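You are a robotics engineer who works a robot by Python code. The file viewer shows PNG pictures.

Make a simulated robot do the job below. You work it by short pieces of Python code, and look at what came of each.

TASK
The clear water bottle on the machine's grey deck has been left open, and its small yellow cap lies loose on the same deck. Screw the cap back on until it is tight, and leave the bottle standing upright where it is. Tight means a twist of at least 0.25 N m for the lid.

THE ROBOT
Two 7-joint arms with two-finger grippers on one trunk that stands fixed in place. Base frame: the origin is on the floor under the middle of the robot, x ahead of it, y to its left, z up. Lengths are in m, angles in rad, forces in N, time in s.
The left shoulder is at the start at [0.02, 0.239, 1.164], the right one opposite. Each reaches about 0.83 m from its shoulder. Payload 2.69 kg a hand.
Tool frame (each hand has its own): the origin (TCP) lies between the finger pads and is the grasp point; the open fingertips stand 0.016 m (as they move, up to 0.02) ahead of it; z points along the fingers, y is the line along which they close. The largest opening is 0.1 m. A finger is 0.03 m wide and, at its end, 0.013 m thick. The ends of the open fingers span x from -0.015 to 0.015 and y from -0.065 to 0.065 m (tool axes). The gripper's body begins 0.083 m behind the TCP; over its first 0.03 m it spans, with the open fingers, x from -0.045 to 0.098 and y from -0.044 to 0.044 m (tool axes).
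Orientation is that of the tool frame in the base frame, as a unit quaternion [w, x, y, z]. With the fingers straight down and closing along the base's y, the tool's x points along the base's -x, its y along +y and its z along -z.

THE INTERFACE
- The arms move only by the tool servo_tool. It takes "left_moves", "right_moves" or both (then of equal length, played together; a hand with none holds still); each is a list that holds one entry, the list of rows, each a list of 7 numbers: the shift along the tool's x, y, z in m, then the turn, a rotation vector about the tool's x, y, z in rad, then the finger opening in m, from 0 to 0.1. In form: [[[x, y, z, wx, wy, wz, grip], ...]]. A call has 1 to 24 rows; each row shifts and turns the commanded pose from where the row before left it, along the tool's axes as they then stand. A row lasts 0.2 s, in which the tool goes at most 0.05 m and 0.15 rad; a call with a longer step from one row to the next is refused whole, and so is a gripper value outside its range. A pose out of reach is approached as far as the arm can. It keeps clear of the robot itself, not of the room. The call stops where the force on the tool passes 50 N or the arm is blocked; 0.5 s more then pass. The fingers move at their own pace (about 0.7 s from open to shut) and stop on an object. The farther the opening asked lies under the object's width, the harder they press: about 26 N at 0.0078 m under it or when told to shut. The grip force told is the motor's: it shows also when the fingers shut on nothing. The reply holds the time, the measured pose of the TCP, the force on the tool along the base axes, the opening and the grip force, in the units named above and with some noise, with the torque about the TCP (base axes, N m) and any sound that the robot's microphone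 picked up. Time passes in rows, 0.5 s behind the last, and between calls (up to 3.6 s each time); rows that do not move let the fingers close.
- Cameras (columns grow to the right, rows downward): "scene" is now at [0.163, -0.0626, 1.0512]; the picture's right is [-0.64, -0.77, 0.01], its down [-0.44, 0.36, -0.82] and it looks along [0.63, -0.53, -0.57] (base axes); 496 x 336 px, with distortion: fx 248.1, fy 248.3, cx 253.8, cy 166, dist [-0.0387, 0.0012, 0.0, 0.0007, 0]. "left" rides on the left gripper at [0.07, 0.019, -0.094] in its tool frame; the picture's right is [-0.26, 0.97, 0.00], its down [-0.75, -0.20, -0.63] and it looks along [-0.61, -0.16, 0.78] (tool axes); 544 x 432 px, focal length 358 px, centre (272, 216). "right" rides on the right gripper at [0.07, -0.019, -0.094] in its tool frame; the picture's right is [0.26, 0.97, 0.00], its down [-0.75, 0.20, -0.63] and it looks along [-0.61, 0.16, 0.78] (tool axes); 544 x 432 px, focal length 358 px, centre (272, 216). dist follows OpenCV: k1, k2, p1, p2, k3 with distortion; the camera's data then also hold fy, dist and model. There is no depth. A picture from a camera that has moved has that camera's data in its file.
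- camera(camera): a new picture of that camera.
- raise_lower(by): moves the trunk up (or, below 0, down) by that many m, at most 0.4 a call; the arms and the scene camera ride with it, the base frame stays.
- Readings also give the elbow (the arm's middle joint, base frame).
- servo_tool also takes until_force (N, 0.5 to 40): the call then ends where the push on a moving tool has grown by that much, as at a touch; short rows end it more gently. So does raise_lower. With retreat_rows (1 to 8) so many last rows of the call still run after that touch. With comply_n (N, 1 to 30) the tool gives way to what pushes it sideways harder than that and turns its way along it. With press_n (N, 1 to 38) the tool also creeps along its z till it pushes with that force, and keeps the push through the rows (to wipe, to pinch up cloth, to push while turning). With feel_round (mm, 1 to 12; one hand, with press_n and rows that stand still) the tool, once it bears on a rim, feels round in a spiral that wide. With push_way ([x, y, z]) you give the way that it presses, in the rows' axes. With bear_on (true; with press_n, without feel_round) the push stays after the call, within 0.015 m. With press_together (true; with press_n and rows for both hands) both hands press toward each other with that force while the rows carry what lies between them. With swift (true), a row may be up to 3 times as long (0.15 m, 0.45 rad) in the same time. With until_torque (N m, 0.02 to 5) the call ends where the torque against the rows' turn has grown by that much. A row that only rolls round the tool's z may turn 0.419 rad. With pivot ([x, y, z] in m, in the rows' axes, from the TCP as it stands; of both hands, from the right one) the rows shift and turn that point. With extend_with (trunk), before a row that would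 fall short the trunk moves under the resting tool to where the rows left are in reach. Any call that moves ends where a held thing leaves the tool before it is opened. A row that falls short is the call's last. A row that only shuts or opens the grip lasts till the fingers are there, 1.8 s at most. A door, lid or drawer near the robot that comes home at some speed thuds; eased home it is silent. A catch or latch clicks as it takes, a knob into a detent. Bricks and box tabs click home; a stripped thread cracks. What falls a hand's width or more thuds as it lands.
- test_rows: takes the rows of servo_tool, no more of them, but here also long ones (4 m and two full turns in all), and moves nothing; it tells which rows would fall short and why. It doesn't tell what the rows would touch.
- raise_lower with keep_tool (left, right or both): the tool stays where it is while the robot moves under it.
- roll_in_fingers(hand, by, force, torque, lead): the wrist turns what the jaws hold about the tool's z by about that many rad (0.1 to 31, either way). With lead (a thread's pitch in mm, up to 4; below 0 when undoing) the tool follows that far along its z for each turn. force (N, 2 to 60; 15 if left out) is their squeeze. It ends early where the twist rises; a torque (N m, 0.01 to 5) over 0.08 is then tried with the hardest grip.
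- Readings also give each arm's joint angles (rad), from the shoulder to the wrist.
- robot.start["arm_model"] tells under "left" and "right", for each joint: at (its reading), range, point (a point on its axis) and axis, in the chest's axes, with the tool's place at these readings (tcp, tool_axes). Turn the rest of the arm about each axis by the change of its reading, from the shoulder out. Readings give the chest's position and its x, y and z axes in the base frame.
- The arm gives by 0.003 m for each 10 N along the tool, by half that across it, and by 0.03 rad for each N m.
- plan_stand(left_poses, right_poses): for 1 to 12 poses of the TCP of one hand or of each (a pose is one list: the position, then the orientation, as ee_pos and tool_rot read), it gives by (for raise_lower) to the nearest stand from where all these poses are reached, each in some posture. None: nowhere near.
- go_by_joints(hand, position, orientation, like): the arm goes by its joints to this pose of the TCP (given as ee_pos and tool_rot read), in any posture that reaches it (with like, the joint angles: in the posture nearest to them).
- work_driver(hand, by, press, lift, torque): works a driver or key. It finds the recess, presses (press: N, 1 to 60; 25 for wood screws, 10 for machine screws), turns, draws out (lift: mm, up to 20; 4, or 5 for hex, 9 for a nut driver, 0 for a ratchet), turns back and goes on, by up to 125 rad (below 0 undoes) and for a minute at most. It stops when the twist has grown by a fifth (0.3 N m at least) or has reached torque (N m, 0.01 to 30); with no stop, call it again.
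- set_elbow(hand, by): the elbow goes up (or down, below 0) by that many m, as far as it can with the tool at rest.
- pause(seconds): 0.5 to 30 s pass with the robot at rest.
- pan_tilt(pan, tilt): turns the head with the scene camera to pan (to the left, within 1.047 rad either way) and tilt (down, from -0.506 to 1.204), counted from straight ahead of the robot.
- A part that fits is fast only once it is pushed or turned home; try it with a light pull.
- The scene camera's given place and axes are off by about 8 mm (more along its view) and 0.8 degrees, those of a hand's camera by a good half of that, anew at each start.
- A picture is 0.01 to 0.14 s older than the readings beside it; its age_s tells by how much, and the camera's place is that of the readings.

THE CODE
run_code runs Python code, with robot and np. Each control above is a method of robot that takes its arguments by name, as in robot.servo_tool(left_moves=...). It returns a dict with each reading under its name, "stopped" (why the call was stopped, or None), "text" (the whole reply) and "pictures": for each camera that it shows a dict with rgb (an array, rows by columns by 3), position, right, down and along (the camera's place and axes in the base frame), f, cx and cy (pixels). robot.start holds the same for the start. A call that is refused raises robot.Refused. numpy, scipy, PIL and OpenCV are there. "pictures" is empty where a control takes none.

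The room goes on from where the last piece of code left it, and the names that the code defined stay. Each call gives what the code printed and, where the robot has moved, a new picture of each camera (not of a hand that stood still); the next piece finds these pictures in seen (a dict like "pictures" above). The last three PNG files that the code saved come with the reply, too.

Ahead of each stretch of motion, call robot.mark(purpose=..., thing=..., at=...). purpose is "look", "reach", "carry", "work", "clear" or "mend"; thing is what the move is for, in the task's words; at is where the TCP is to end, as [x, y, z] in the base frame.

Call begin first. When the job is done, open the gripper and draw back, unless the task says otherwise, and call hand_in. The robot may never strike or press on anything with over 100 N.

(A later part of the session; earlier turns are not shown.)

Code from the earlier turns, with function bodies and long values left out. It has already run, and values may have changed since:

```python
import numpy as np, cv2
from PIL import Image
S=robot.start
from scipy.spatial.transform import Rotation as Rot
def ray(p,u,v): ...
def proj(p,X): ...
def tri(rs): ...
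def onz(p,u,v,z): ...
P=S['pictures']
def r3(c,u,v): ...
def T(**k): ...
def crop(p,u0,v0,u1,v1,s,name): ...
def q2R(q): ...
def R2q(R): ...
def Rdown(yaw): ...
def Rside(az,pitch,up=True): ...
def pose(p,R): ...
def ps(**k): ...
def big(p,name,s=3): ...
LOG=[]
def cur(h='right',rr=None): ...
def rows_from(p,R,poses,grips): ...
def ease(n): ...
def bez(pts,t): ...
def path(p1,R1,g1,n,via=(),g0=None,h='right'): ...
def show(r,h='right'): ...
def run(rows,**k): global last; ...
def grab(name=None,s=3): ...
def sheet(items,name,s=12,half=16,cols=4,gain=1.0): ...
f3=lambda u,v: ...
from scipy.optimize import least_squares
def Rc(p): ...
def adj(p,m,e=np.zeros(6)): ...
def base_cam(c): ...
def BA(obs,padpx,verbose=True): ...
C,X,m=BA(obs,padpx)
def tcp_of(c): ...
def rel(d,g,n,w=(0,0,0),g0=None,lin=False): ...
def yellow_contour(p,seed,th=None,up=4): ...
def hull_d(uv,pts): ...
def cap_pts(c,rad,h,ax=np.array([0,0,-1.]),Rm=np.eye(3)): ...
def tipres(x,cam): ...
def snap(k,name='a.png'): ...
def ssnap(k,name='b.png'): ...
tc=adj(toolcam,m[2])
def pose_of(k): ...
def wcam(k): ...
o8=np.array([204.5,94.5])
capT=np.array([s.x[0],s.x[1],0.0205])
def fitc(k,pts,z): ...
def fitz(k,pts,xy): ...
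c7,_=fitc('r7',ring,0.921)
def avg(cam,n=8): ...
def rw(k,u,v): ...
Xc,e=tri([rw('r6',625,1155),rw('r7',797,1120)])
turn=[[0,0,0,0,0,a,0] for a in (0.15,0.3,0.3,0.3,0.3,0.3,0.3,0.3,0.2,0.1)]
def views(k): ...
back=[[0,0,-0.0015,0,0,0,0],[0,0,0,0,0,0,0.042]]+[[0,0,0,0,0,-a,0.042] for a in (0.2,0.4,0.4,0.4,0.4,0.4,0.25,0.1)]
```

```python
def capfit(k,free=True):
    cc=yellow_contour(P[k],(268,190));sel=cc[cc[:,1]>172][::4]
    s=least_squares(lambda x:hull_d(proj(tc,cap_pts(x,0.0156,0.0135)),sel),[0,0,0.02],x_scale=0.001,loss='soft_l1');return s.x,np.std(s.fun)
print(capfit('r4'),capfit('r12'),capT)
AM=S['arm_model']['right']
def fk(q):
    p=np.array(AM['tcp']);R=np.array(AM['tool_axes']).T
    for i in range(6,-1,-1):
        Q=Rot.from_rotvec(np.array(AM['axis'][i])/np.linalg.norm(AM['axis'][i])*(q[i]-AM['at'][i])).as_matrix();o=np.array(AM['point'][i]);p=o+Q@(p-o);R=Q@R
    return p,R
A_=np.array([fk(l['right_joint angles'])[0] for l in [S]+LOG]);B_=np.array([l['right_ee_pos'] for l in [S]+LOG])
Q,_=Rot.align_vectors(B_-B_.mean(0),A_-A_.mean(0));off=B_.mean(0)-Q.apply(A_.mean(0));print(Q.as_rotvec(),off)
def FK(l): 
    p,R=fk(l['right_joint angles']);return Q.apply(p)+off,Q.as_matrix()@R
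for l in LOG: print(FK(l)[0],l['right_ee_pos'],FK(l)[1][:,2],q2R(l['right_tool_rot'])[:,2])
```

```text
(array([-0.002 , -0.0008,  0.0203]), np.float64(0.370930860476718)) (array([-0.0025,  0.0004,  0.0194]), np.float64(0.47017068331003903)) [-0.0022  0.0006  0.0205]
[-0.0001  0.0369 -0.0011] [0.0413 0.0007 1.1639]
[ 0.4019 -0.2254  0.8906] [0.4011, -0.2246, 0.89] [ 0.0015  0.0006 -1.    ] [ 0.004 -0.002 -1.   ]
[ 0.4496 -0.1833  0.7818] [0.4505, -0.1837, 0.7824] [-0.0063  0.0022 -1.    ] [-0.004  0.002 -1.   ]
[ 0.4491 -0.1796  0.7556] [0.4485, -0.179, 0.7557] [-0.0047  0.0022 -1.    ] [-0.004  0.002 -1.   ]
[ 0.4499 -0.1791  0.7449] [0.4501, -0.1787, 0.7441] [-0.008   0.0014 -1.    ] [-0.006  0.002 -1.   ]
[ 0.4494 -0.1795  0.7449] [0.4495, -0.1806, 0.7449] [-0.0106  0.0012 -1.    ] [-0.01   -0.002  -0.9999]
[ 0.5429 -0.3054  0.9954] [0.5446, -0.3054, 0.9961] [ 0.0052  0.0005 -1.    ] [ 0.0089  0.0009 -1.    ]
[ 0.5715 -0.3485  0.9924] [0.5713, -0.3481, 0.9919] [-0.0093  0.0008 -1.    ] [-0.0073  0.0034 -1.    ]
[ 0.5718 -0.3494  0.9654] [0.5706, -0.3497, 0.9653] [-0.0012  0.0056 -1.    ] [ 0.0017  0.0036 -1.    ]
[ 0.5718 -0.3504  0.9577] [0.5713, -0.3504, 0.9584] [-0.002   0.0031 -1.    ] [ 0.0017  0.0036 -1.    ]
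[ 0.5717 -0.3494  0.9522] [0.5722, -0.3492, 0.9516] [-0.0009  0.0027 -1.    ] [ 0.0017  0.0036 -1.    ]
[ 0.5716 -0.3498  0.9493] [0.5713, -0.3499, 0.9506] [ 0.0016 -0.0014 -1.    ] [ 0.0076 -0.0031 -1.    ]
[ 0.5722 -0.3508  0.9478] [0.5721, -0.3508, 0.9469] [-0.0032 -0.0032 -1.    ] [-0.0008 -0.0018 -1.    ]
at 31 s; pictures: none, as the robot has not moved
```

```python
robot.mark(purpose="work",thing="yellow cap",at=[0.572,-0.3505,0.948])
r=run([[0,0,-0.0008,0,0,0,0.036],[0,0,0,0,0,0,0]])
r=run([[0]*7]+turn,press_n=15,until_torque=0.12);snap('r13');views('13')
```

```text
time: 32.2
right_ee_pos: [0.5692, -0.3499, 0.9484]
right_tool_rot: [0.0, 0.421, 0.907, 0.001]
right_ft_force: [-0.3, 0.7, 0.1]
right_moment: [-0.08, 0.06, 0.0]
right_gripper_width: 0.0313
right_grip_force: 26.1
right_joint angles: [2.124, 0.007, -0.368, 1.222, 0.387, -0.953, 0.438]
right_elbow: [0.3071, -0.2488, 1.3086]
right joints allow a turn about the tool's z of: [2.793, -4.014]
chest position: [0.021, -0.0, 1.1637]
chest axes: [[0.9998, 0.0, -0.0175], [0.0, 1.0, 0.0001], [0.0175, -0.0001, 0.9998]]
time: 34.9
right_ee_pos: [0.5726, -0.3482, 0.946]
right_tool_rot: [0.001, 1.0, -0.025, 0.003]
right_ft_force: [1.0, -0.6, 2.1]
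right_moment: [0.02, -0.04, -0.03]
right_gripper_width: 0.0311
right_grip_force: 25.6
right_joint angles: [2.002, -0.187, -0.719, 1.22, 0.841, -1.08, 2.527]
right_elbow: [0.3206, -0.1988, 1.2751]
right joints allow a turn about the tool's z of: [0.524, -6.283]
chest position: [0.0208, 0.0001, 1.1636]
chest axes: [[0.9998, 0.0, -0.0173], [0.0, 1.0, 0.0001], [0.0173, -0.0001, 0.9998]]
stopped in row 11 (right hand): the torque grew by the amount asked; the commanded pose is now the measured one
cam tcp [ 0.5718 -0.349   0.9466]
at 35 s; pictures: scene, right, a.png, b.png, c.png
```

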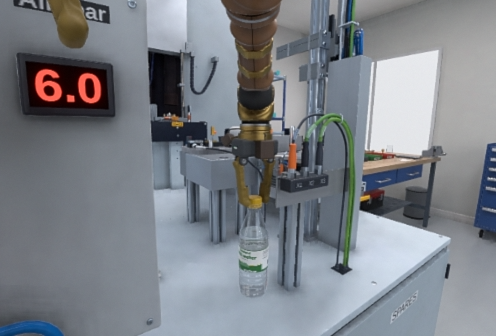

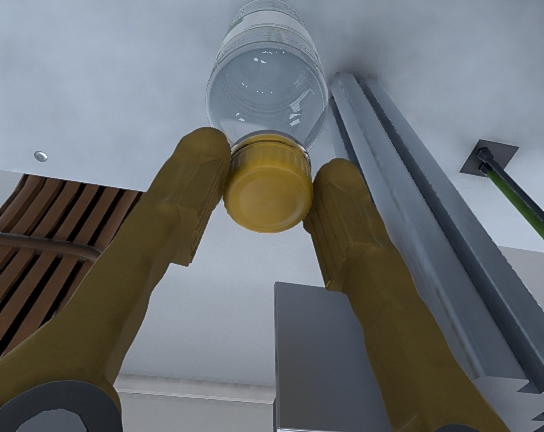

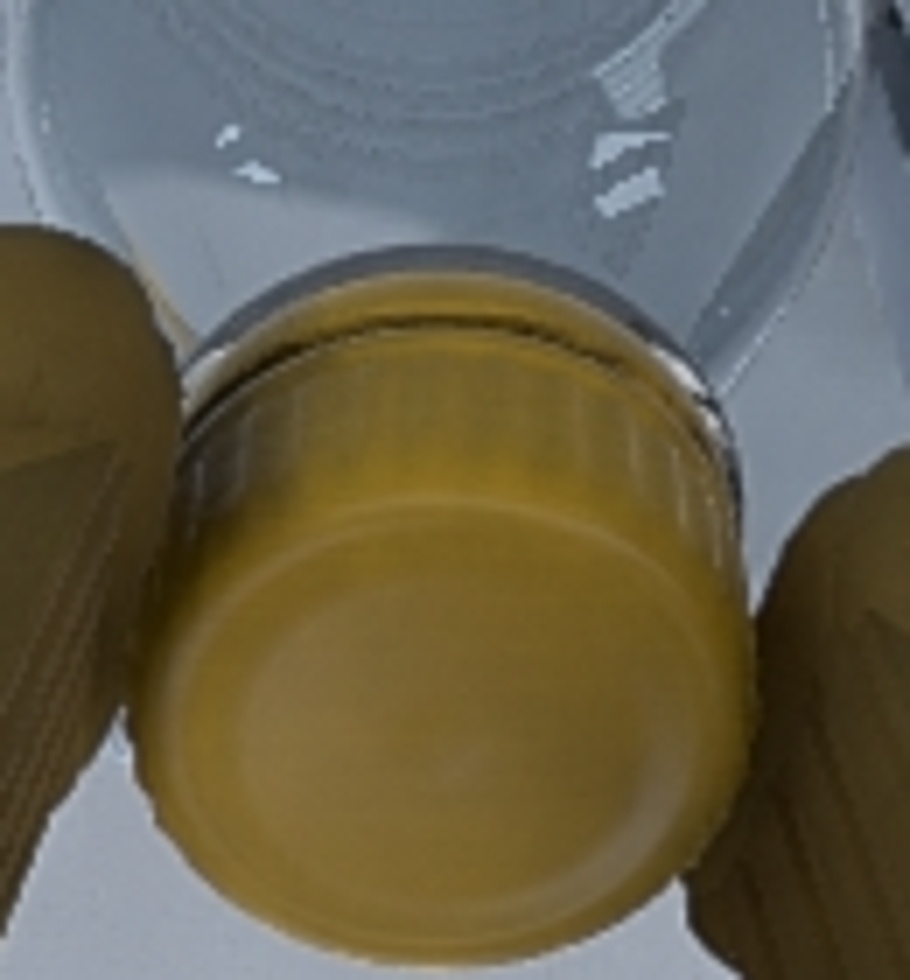

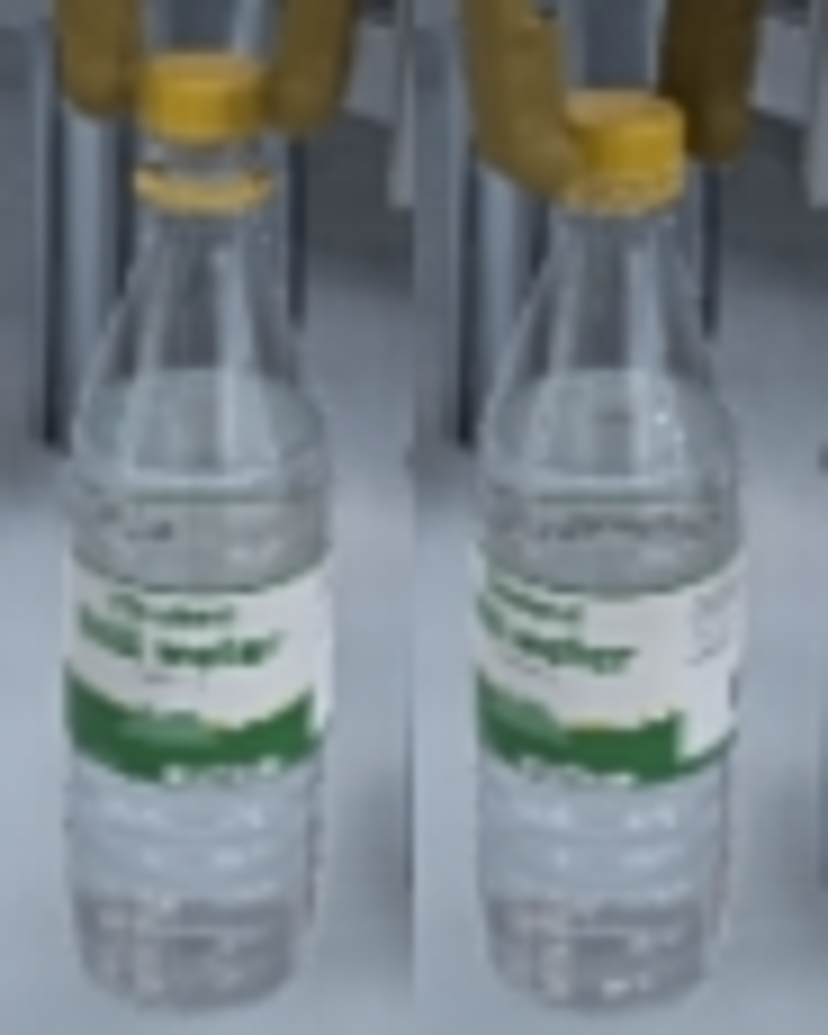

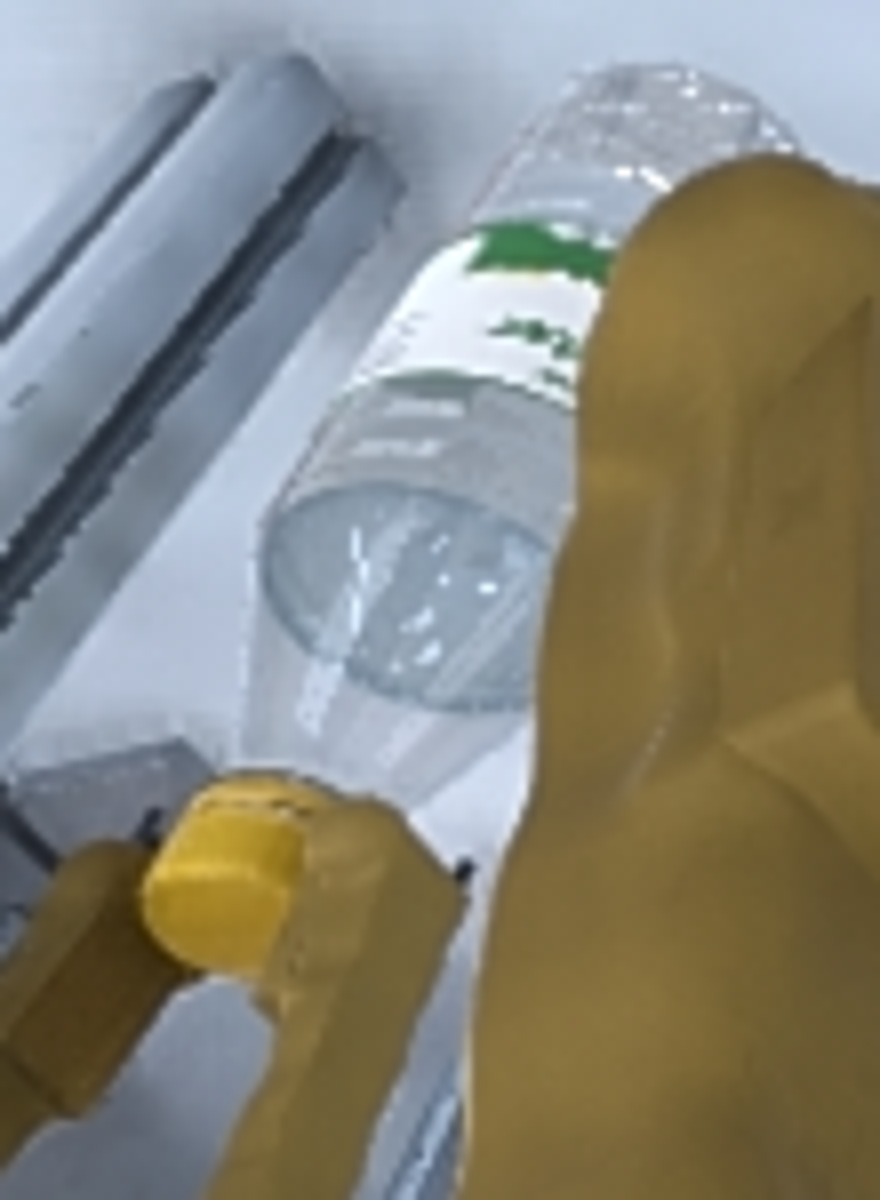

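```python
print(FK(LOG[-2])[0],FK(LOG[-1])[0],FK(LOG[-1])[1][:,2])
pts=np.array([(130,730),(160,820),(230,905),(330,952),(440,968),(560,945),(660,895),(190,440),(270,368),(360,335),(450,327),(540,340),(630,378),(700,445),(748,600),(757,700)])/7+o8
s=least_squares(lambda x:hull_d(proj(tc,cap_pts(x,0.0157,0.0134)),pts),[0,0,0.02],x_scale=0.001);print(s.x,np.std(s.fun))
sc=adj(P['scene9'],m[0])
def unwrap(k,cxy=None):
    az=np.radians(np.arange(84,205,1.0));zs=np.arange(0.775,0.83,0.001)
    G=np.array([[cxy[0]+0.0305*np.cos(a),cxy[1]+0.0305*np.sin(a),z] for z in zs[::-1] for a in az]);uv=proj(sc,G).astype(np.float32).reshape(len(zs),len(az),2)
    return cv2.remap(P[k]['rgb'],uv[...,0],uv[...,1],cv2.INTER_CUBIC)
cxy=np.array([0.5725,-0.3508]);print(proj(sc,[*cxy,0.8]))
def yawof(k):
    a=unwrap('scene9',cxy)[...,0].astype(float);b=unwrap(k,cxy)[...,0].astype(float);a-=a.mean(1,keepdims=True);b-=b.mean(1,keepdims=True);best=[]
    for d in range(-50,60):
        x,y=(a[:,d:],b[:,:a.shape[1]-d]) if d>=0 else (a[:,:d],b[:,-d:])
        x=x-x.mean(1,keepdims=True);y=y-y.mean(1,keepdims=True)
        best.append((round(float((x*y).sum()/np.sqrt((x*x).sum()*(y*y).sum())),3),d))
    return max(best)
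print('bottle turned cw by',yawof('scene12'),yawof('scene13'))
Image.fromarray(np.vstack([unwrap(k,cxy) for k in('scene9','scene13')])).resize((121*6,110*6),Image.BICUBIC).save('a.png')
crop(P['l13'],25,245,105,325,14,'c.png')
```

```text
[ 0.5706 -0.3491  0.9485] [ 0.5727 -0.3487  0.9457] [ 0.0039 -0.0039 -1.    ]
[-0.0025  0.0005  0.017 ] 0.4214706213903984
[[253.1961 259.758 ]]
bottle turned cw by (0.977, 1) (0.824, 29)
at 35 s; pictures: a.png, c.png
```

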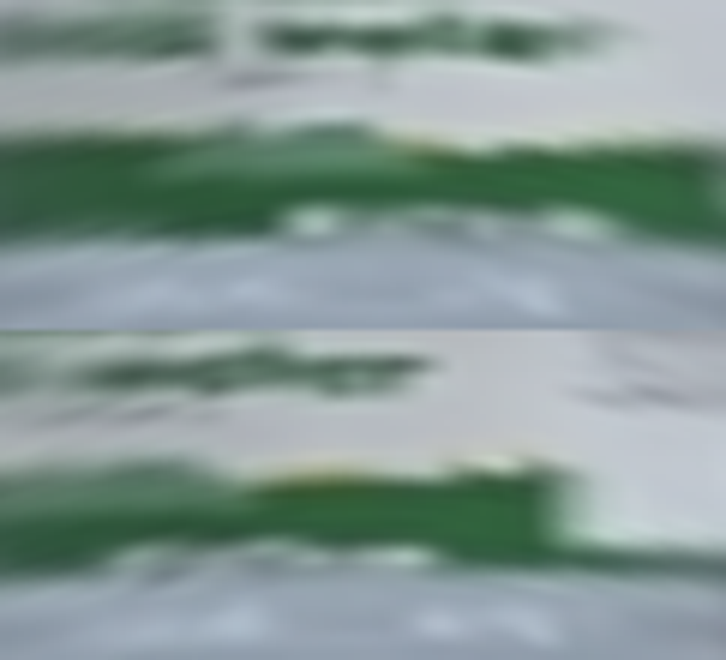

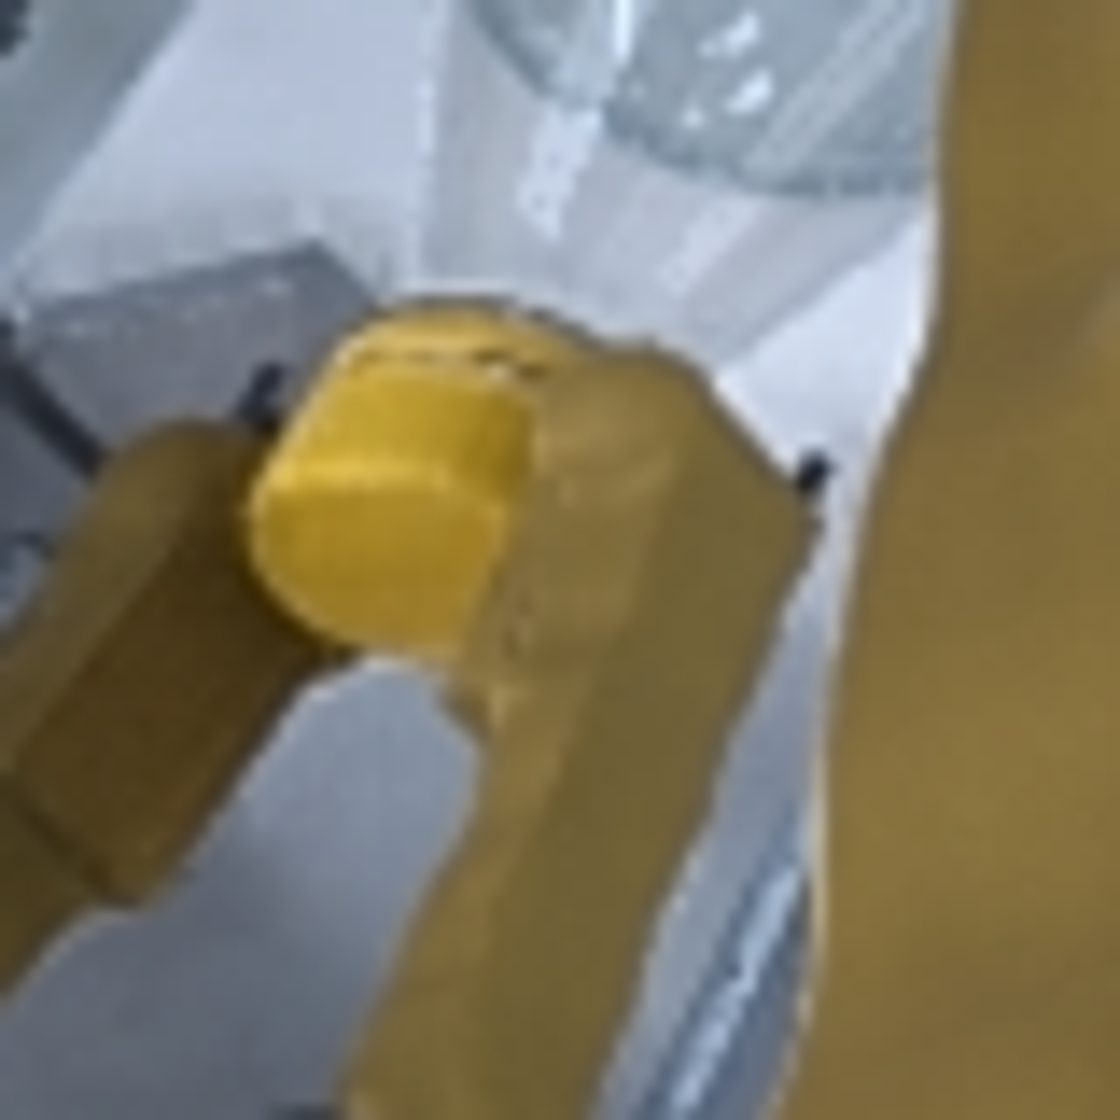

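```python
robot.mark(purpose="work",thing="yellow cap",at=[0.5718,-0.3497,0.949])
rows=[[0,0,-0.0004,0,0,-0.1,0],[0,0,0,0,0,-0.2,0],[0,0,0,0,0,-0.18,0],[0,0,0,0,0,-0.1,0],[0,0,0,0,0,0,0],[0,0,0,0,0,0,0.042]]+[[0,0,-0.0006,0,0,-a,0.042] for a in (0.2,0.4,0.4,0.3,0.1)]
r=run(rows);snap('r14');views('14');print(FK(r)[0],capfit('r14'),yawof('scene14'))
```

```text
time: 37.8
right_ee_pos: [0.5727, -0.3505, 0.95]
right_tool_rot: [0.003, 0.566, 0.825, 0.001]
right_ft_force: [0.2, -1.1, 0.5]
right_moment: [-0.01, 0.0, 0.02]
right_gripper_width: 0.0414
right_grip_force: 0.1
right_joint angles: [2.117, -0.005, -0.391, 1.215, 0.417, -0.956, 0.754]
right_elbow: [0.3113, -0.2475, 1.3065]
right joints allow a turn about the tool's z of: [2.443, -4.363]
chest position: [0.0208, 0.0001, 1.1634]
chest axes: [[0.9998, 0.0, -0.0174], [0.0, 1.0, 0.0001], [0.0174, -0.0001, 0.9998]]
cam tcp [ 0.5723 -0.3496  0.9502]
[ 0.5731 -0.3505  0.9493] (array([-0.0015, -0.0004,  0.022 ]), np.float64(0.3728393907700052)) (0.916, -7)
at 38 s; pictures: scene, right, a.png, b.png, c.png
```

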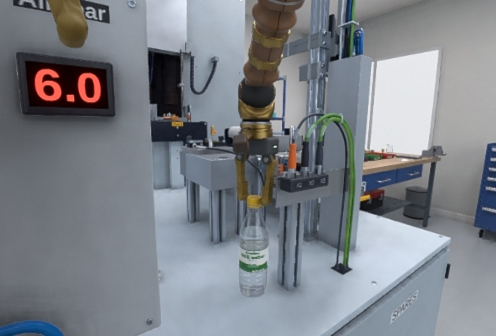

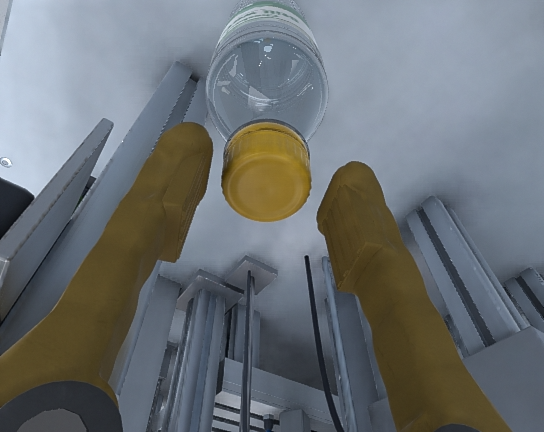

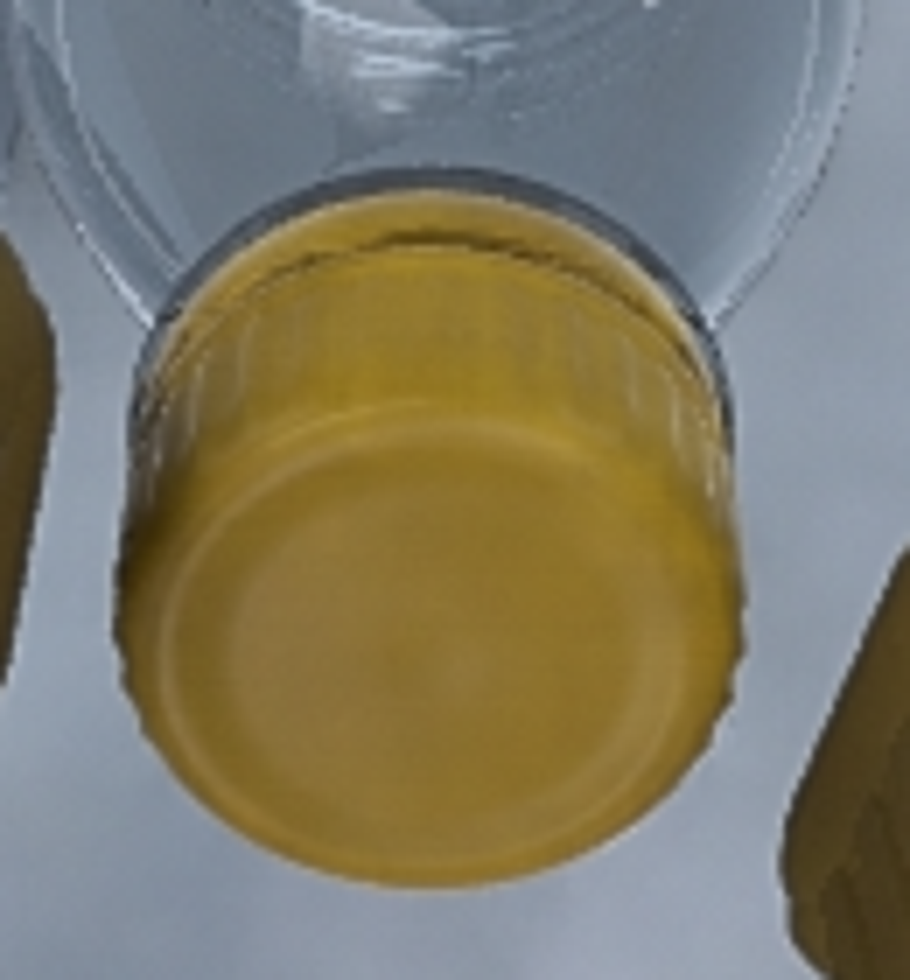

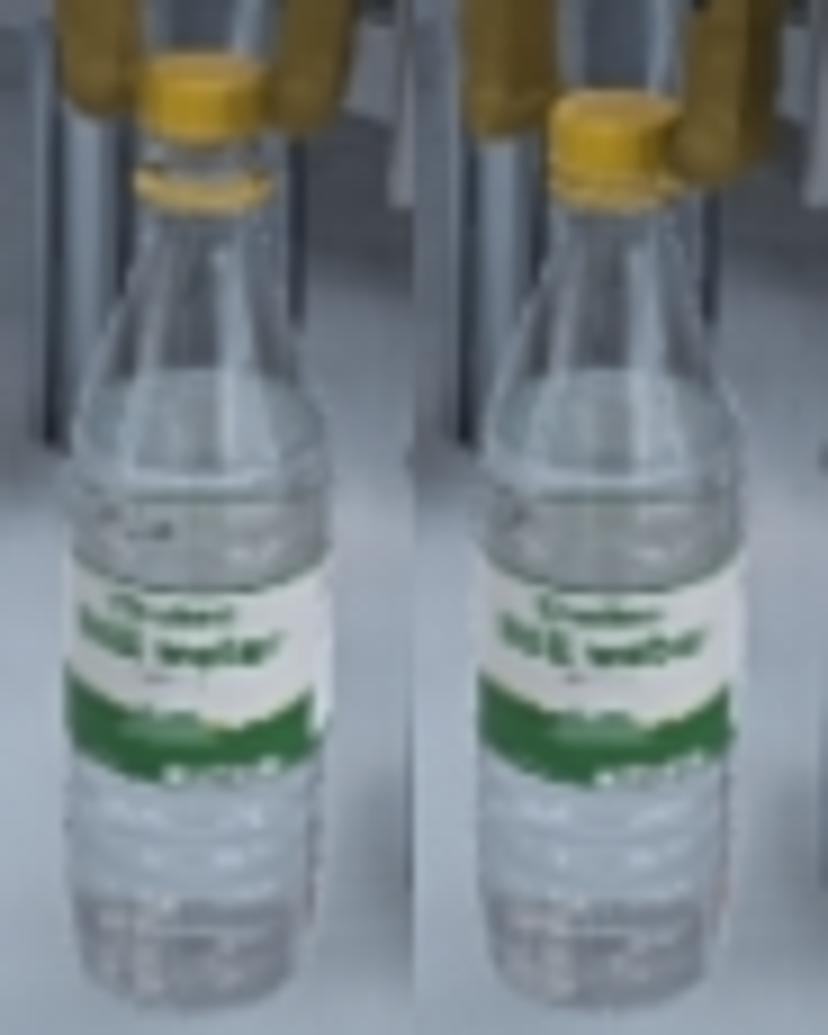

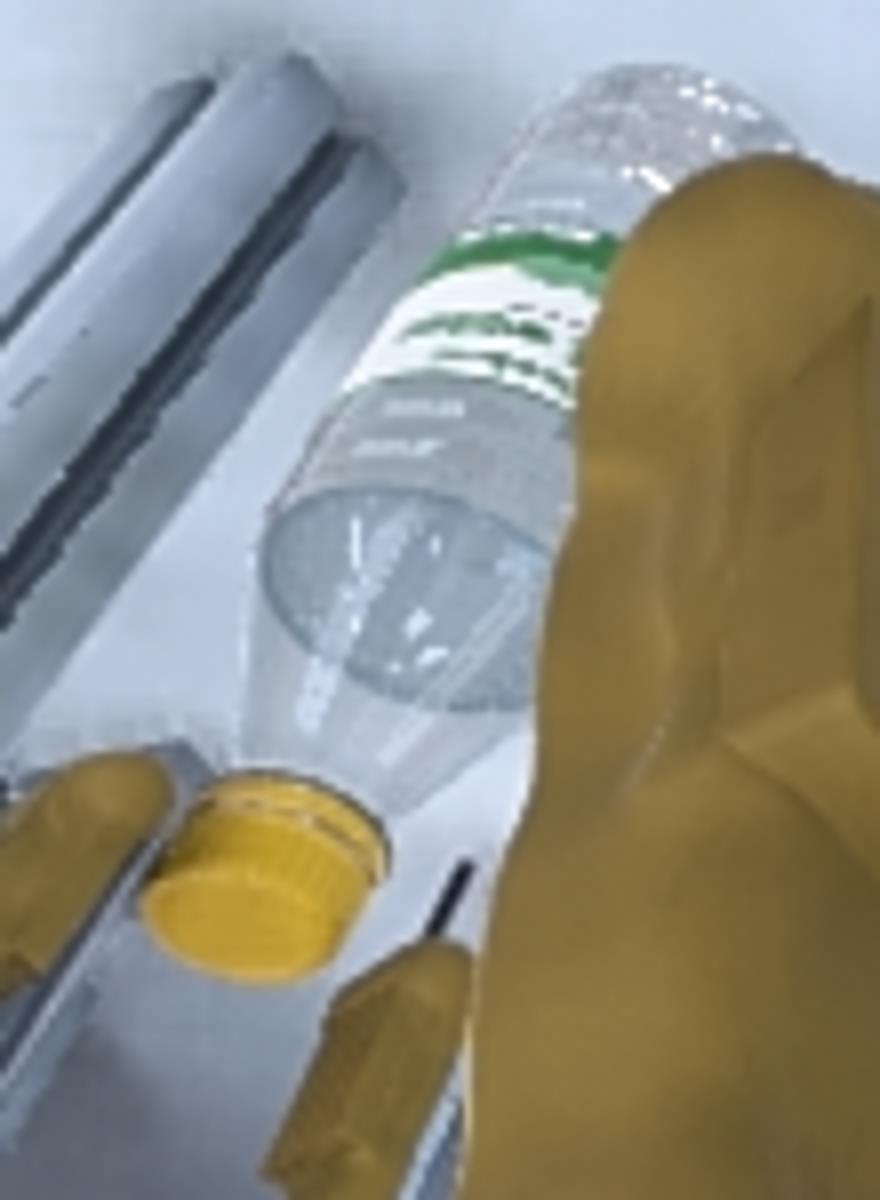

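```python
robot.mark(purpose="work",thing="yellow cap",at=[0.572,-0.350,0.947])
r=run([[-0.0005,-0.0008,0.0004,0,0,0,0.036],[0,0,0,0,0,0,0]]);snap('r15');print(FK(r)[0])
r=run([[0]*7]*2,press_n=10,bear_on=True);snap('r16');print(FK(r)[0])
r=run([[0]*7]*3,press_n=22,bear_on=True);snap('r17');print(FK(r)[0])
def capedge(k):
    im=P[k]['rgb'].astype(float);y=(im[...,0]-im[...,2])[:,264:272].mean(1)
    v=200
    while y[v]>30: v+=1
    return v-1+(y[v-1]-30)/(y[v-1]-y[v])
print({k:round(capedge(k),2) for k in ('r10','r11','r12','r13','r14','r15','r16','r17')})
views('17')
```

```text
time: 38.5
right_ee_pos: [0.5721, -0.3486, 0.9487]
right_tool_rot: [0.002, 0.565, 0.825, 0.002]
right_ft_force: [-0.3, 0.4, 1.9]
right_moment: [0.04, 0.0, 0.01]
right_gripper_width: 0.0314
right_grip_force: 26.0
right_joint angles: [2.117, -0.005, -0.391, 1.218, 0.417, -0.955, 0.752]
right_elbow: [0.3113, -0.2475, 1.3065]
right joints allow a turn about the tool's z of: [2.443, -4.363]
chest position: [0.0206, 0.0002, 1.1634]
chest axes: [[0.9999, 0.0, -0.0172], [0.0, 1.0, 0.0], [0.0172, 0.0, 0.9999]]
cam tcp [ 0.5716 -0.3499  0.9497]
[ 0.5722 -0.3506  0.9486]
time: 39.2
right_ee_pos: [0.5725, -0.3484, 0.9487]
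right_tool_rot: [0.004, 0.565, 0.825, 0.002]
right_ft_force: [-1.9, -0.7, 9.3]
right_mean force: [-0.67, 0.12, 5.36]
right_still pressing with: 10
right_moment: [0.05, 0.04, -0.02]
right_gripper_width: 0.0314
right_grip_force: 26.0
right_joint angles: [2.114, -0.003, -0.391, 1.213, 0.417, -0.955, 0.754]
right_elbow: [0.3091, -0.2513, 1.3059]
right joints allow a turn about the tool's z of: [2.443, -4.363]
chest position: [0.0191, 0.0003, 1.1639]
chest axes: [[0.9999, 0.0, -0.0164], [0.0, 1.0, -0.0004], [0.0164, 0.0004, 0.9999]]
cam tcp [ 0.572  -0.3497  0.9497]
[ 0.5731 -0.3513  0.9481]
time: 40.0
right_ee_pos: [0.5731, -0.3506, 0.9481]
right_tool_rot: [0.005, 0.565, 0.825, 0.002]
right_ft_force: [-2.8, -0.6, 20.7]
right_mean force: [-1.77, -0.1, 16.63]
right_still pressing with: 22
right_moment: [0.0, 0.07, 0.0]
right_gripper_width: 0.0314
right_grip_force: 25.6
right_joint angles: [2.11, -0.002, -0.389, 1.206, 0.417, -0.955, 0.754]
right_elbow: [0.3101, -0.2502, 1.3058]
right joints allow a turn about the tool's z of: [2.443, -4.363]
chest position: [0.0189, 0.0014, 1.1627]
chest axes: [[0.9999, 0.0, -0.0155], [0.0, 1.0, -0.0009], [0.0155, 0.0009, 0.9999]]
cam tcp [ 0.5731 -0.3499  0.9489]
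[ 0.5748 -0.3506  0.9474]
{'r10': np.float64(226.05), 'r11': np.float64(225.94), 'r12': np.float64(228.48), 'r13': np.float64(232.75), 'r14': np.float64(221.57), 'r15': np.float64(222.68), 'r16': np.float64(222.85), 'r17': np.float64(222.69)}
at 40 s; pictures: scene, right, a.png, b.png, c.png
```

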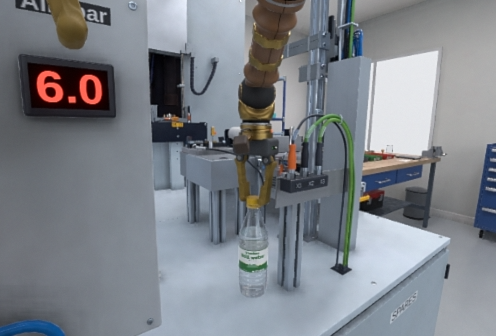

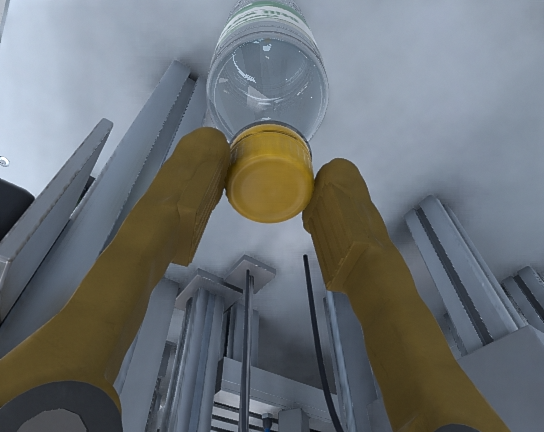

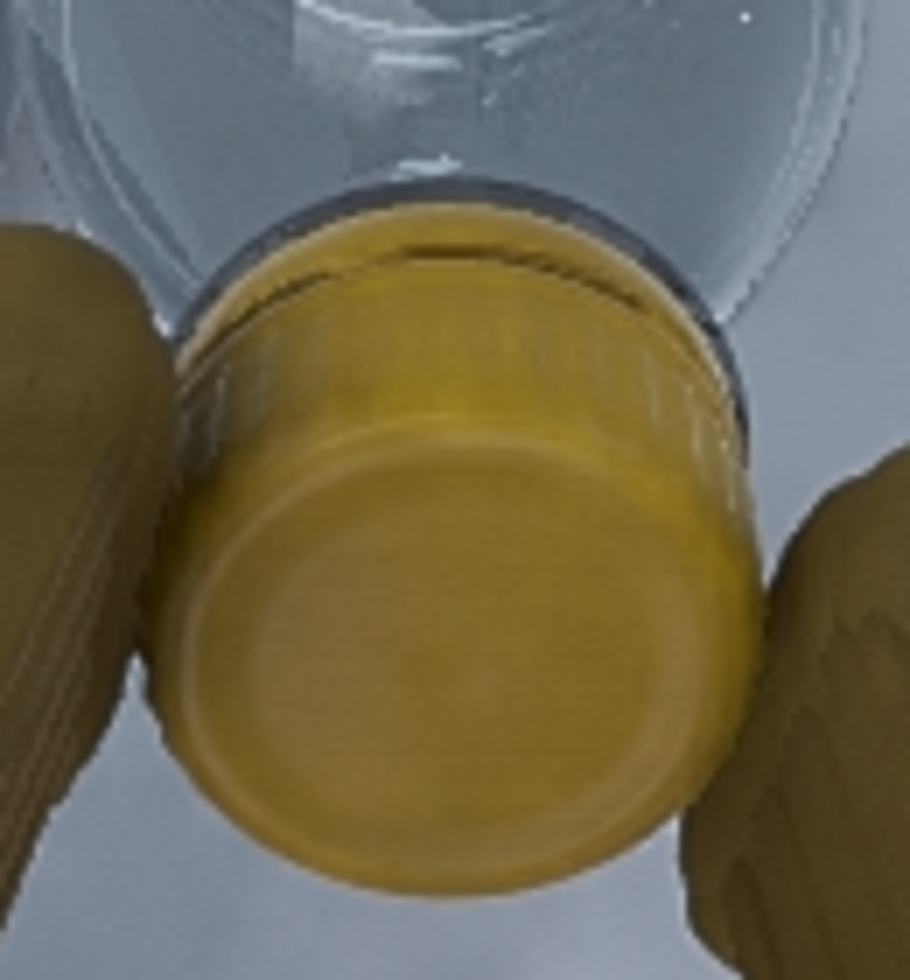

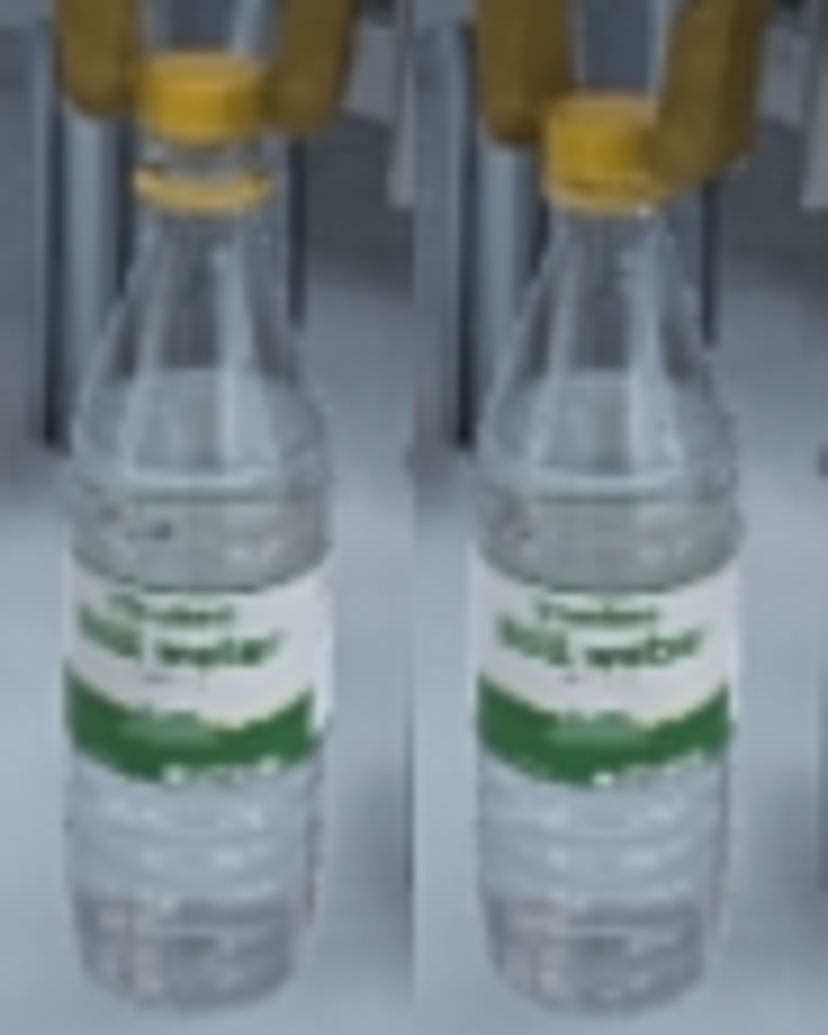

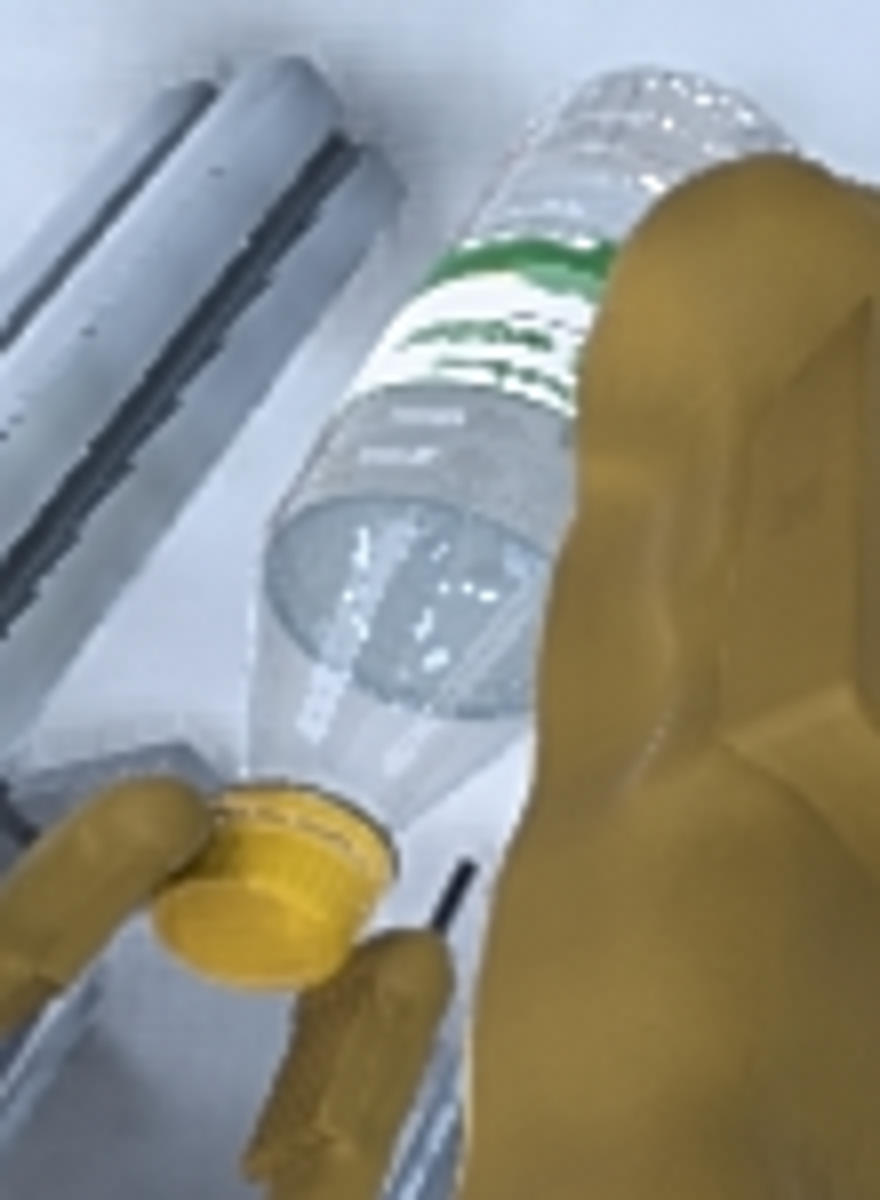

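```python
r=run(rel([-0.003,-0.0006,0],0,2,lin=True)+[[0]*7]*2,press_n=33,bear_on=True);snap('r18');print(FK(r)[0],capedge('r18'))
views('18')
```

```text
time: 41.0
right_ee_pos: [0.5714, -0.3498, 0.9499]
right_tool_rot: [0.009, 0.565, 0.825, 0.003]
right_ft_force: [1.2, -0.7, 32.3]
right_mean force: [0.06, -0.83, 31.98]
right_still pressing with: 33
right_moment: [0.03, 0.07, -0.03]
right_gripper_width: 0.0314
right_grip_force: 26.1
right_joint angles: [2.117, -0.002, -0.387, 1.222, 0.419, -0.937, 0.749]
right_elbow: [0.3104, -0.2512, 1.3046]
right joints allow a turn about the tool's z of: [2.443, -4.363]
chest position: [0.0172, 0.0016, 1.1647]
chest axes: [[0.9999, 0.0, -0.0148], [0.0, 1.0, -0.0014], [0.0148, 0.0014, 0.9999]]
cam tcp [ 0.572  -0.35    0.9506]
[ 0.5741 -0.3512  0.9471] 222.68333333333334
at 41 s; pictures: scene, a.png, b.png, c.png
```

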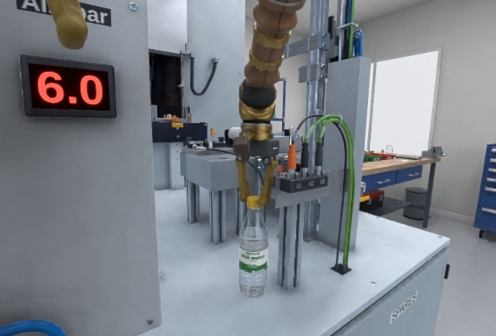

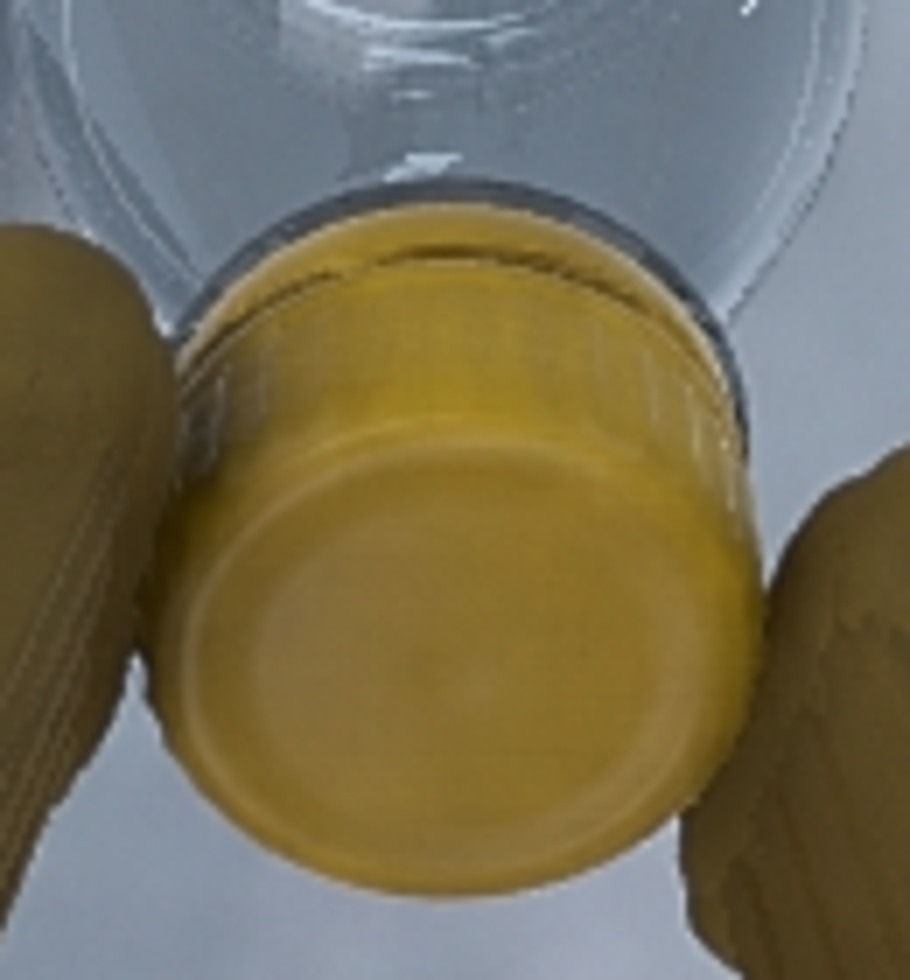

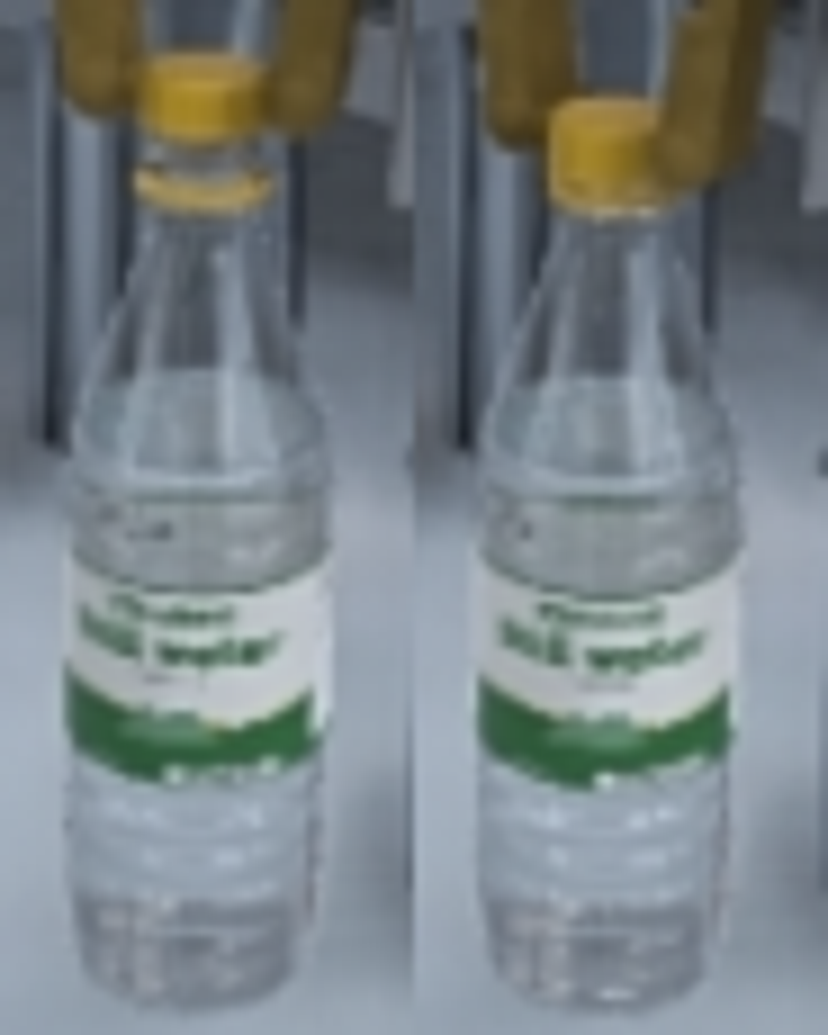

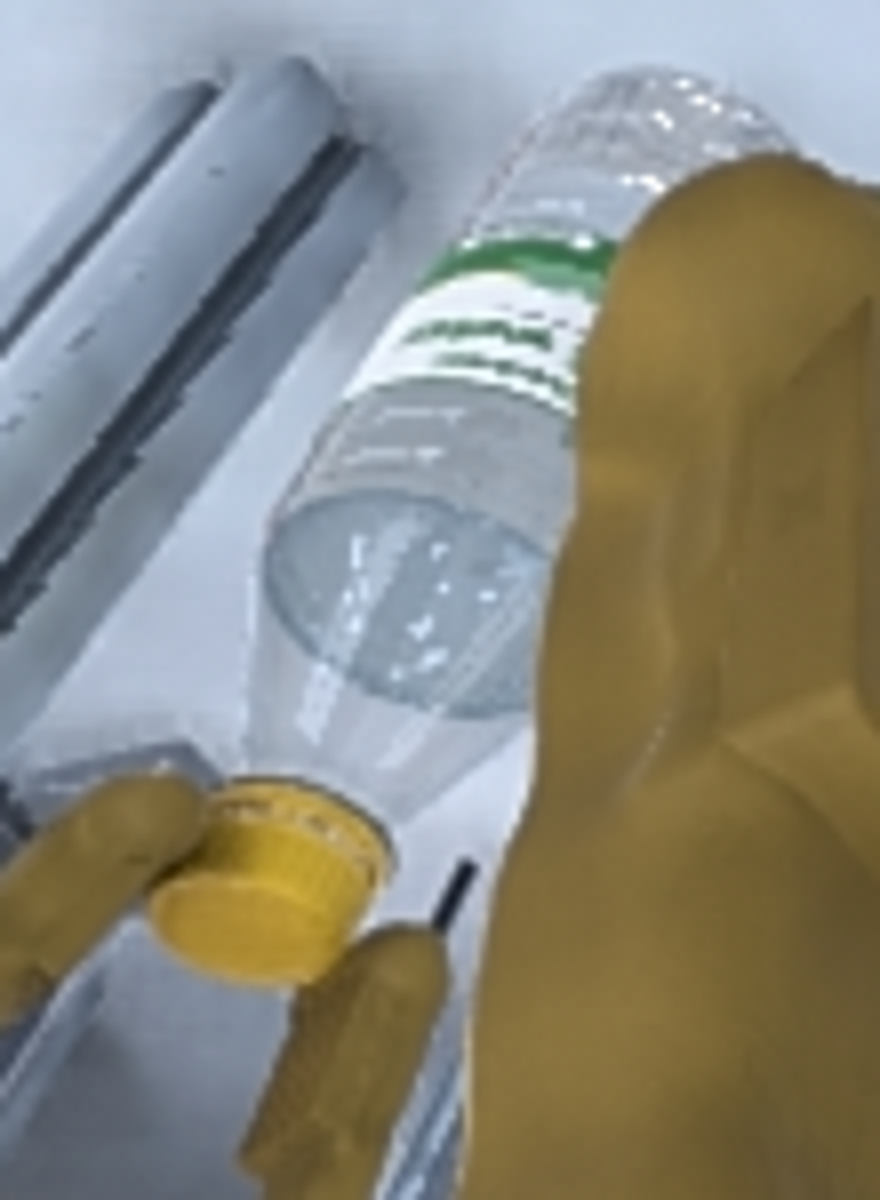

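```python
r=run([[0,0,0,0,0,0.05,0]]*5,press_n=34,bear_on=True,until_torque=0.5);snap('r19');print(FK(r)[0],capedge('r19'))
views('19');print(yawof('scene18'),yawof('scene19'))
```

```text
time: 42.7
right_ee_pos: [0.5712, -0.3505, 0.936]
right_tool_rot: [0.008, 0.659, 0.752, 0.005]
right_ft_force: [1.1, 0.5, 18.6]
right_still pressing with: 34
right_moment: [0.03, 0.03, 0.1]
right_gripper_width: 0.0272
right_grip_force: 25.7
right_joint angles: [2.087, -0.023, -0.421, 1.227, 0.482, -0.925, 0.948]
right_elbow: [0.3117, -0.2441, 1.3003]
right joints allow a turn about the tool's z of: [2.269, -4.712]
chest position: [0.0187, -0.0004, 1.1635]
chest axes: [[0.9999, 0.0, -0.016], [0.0, 1.0, -0.0009], [0.016, 0.0009, 0.9999]]
cam tcp [ 0.5719 -0.3511  0.9367]
[ 0.5728 -0.3512  0.9348] 246.47686832740214
(0.883, -7) (0.929, -4)
at 43 s; pictures: scene, right, a.png, b.png, c.png
```

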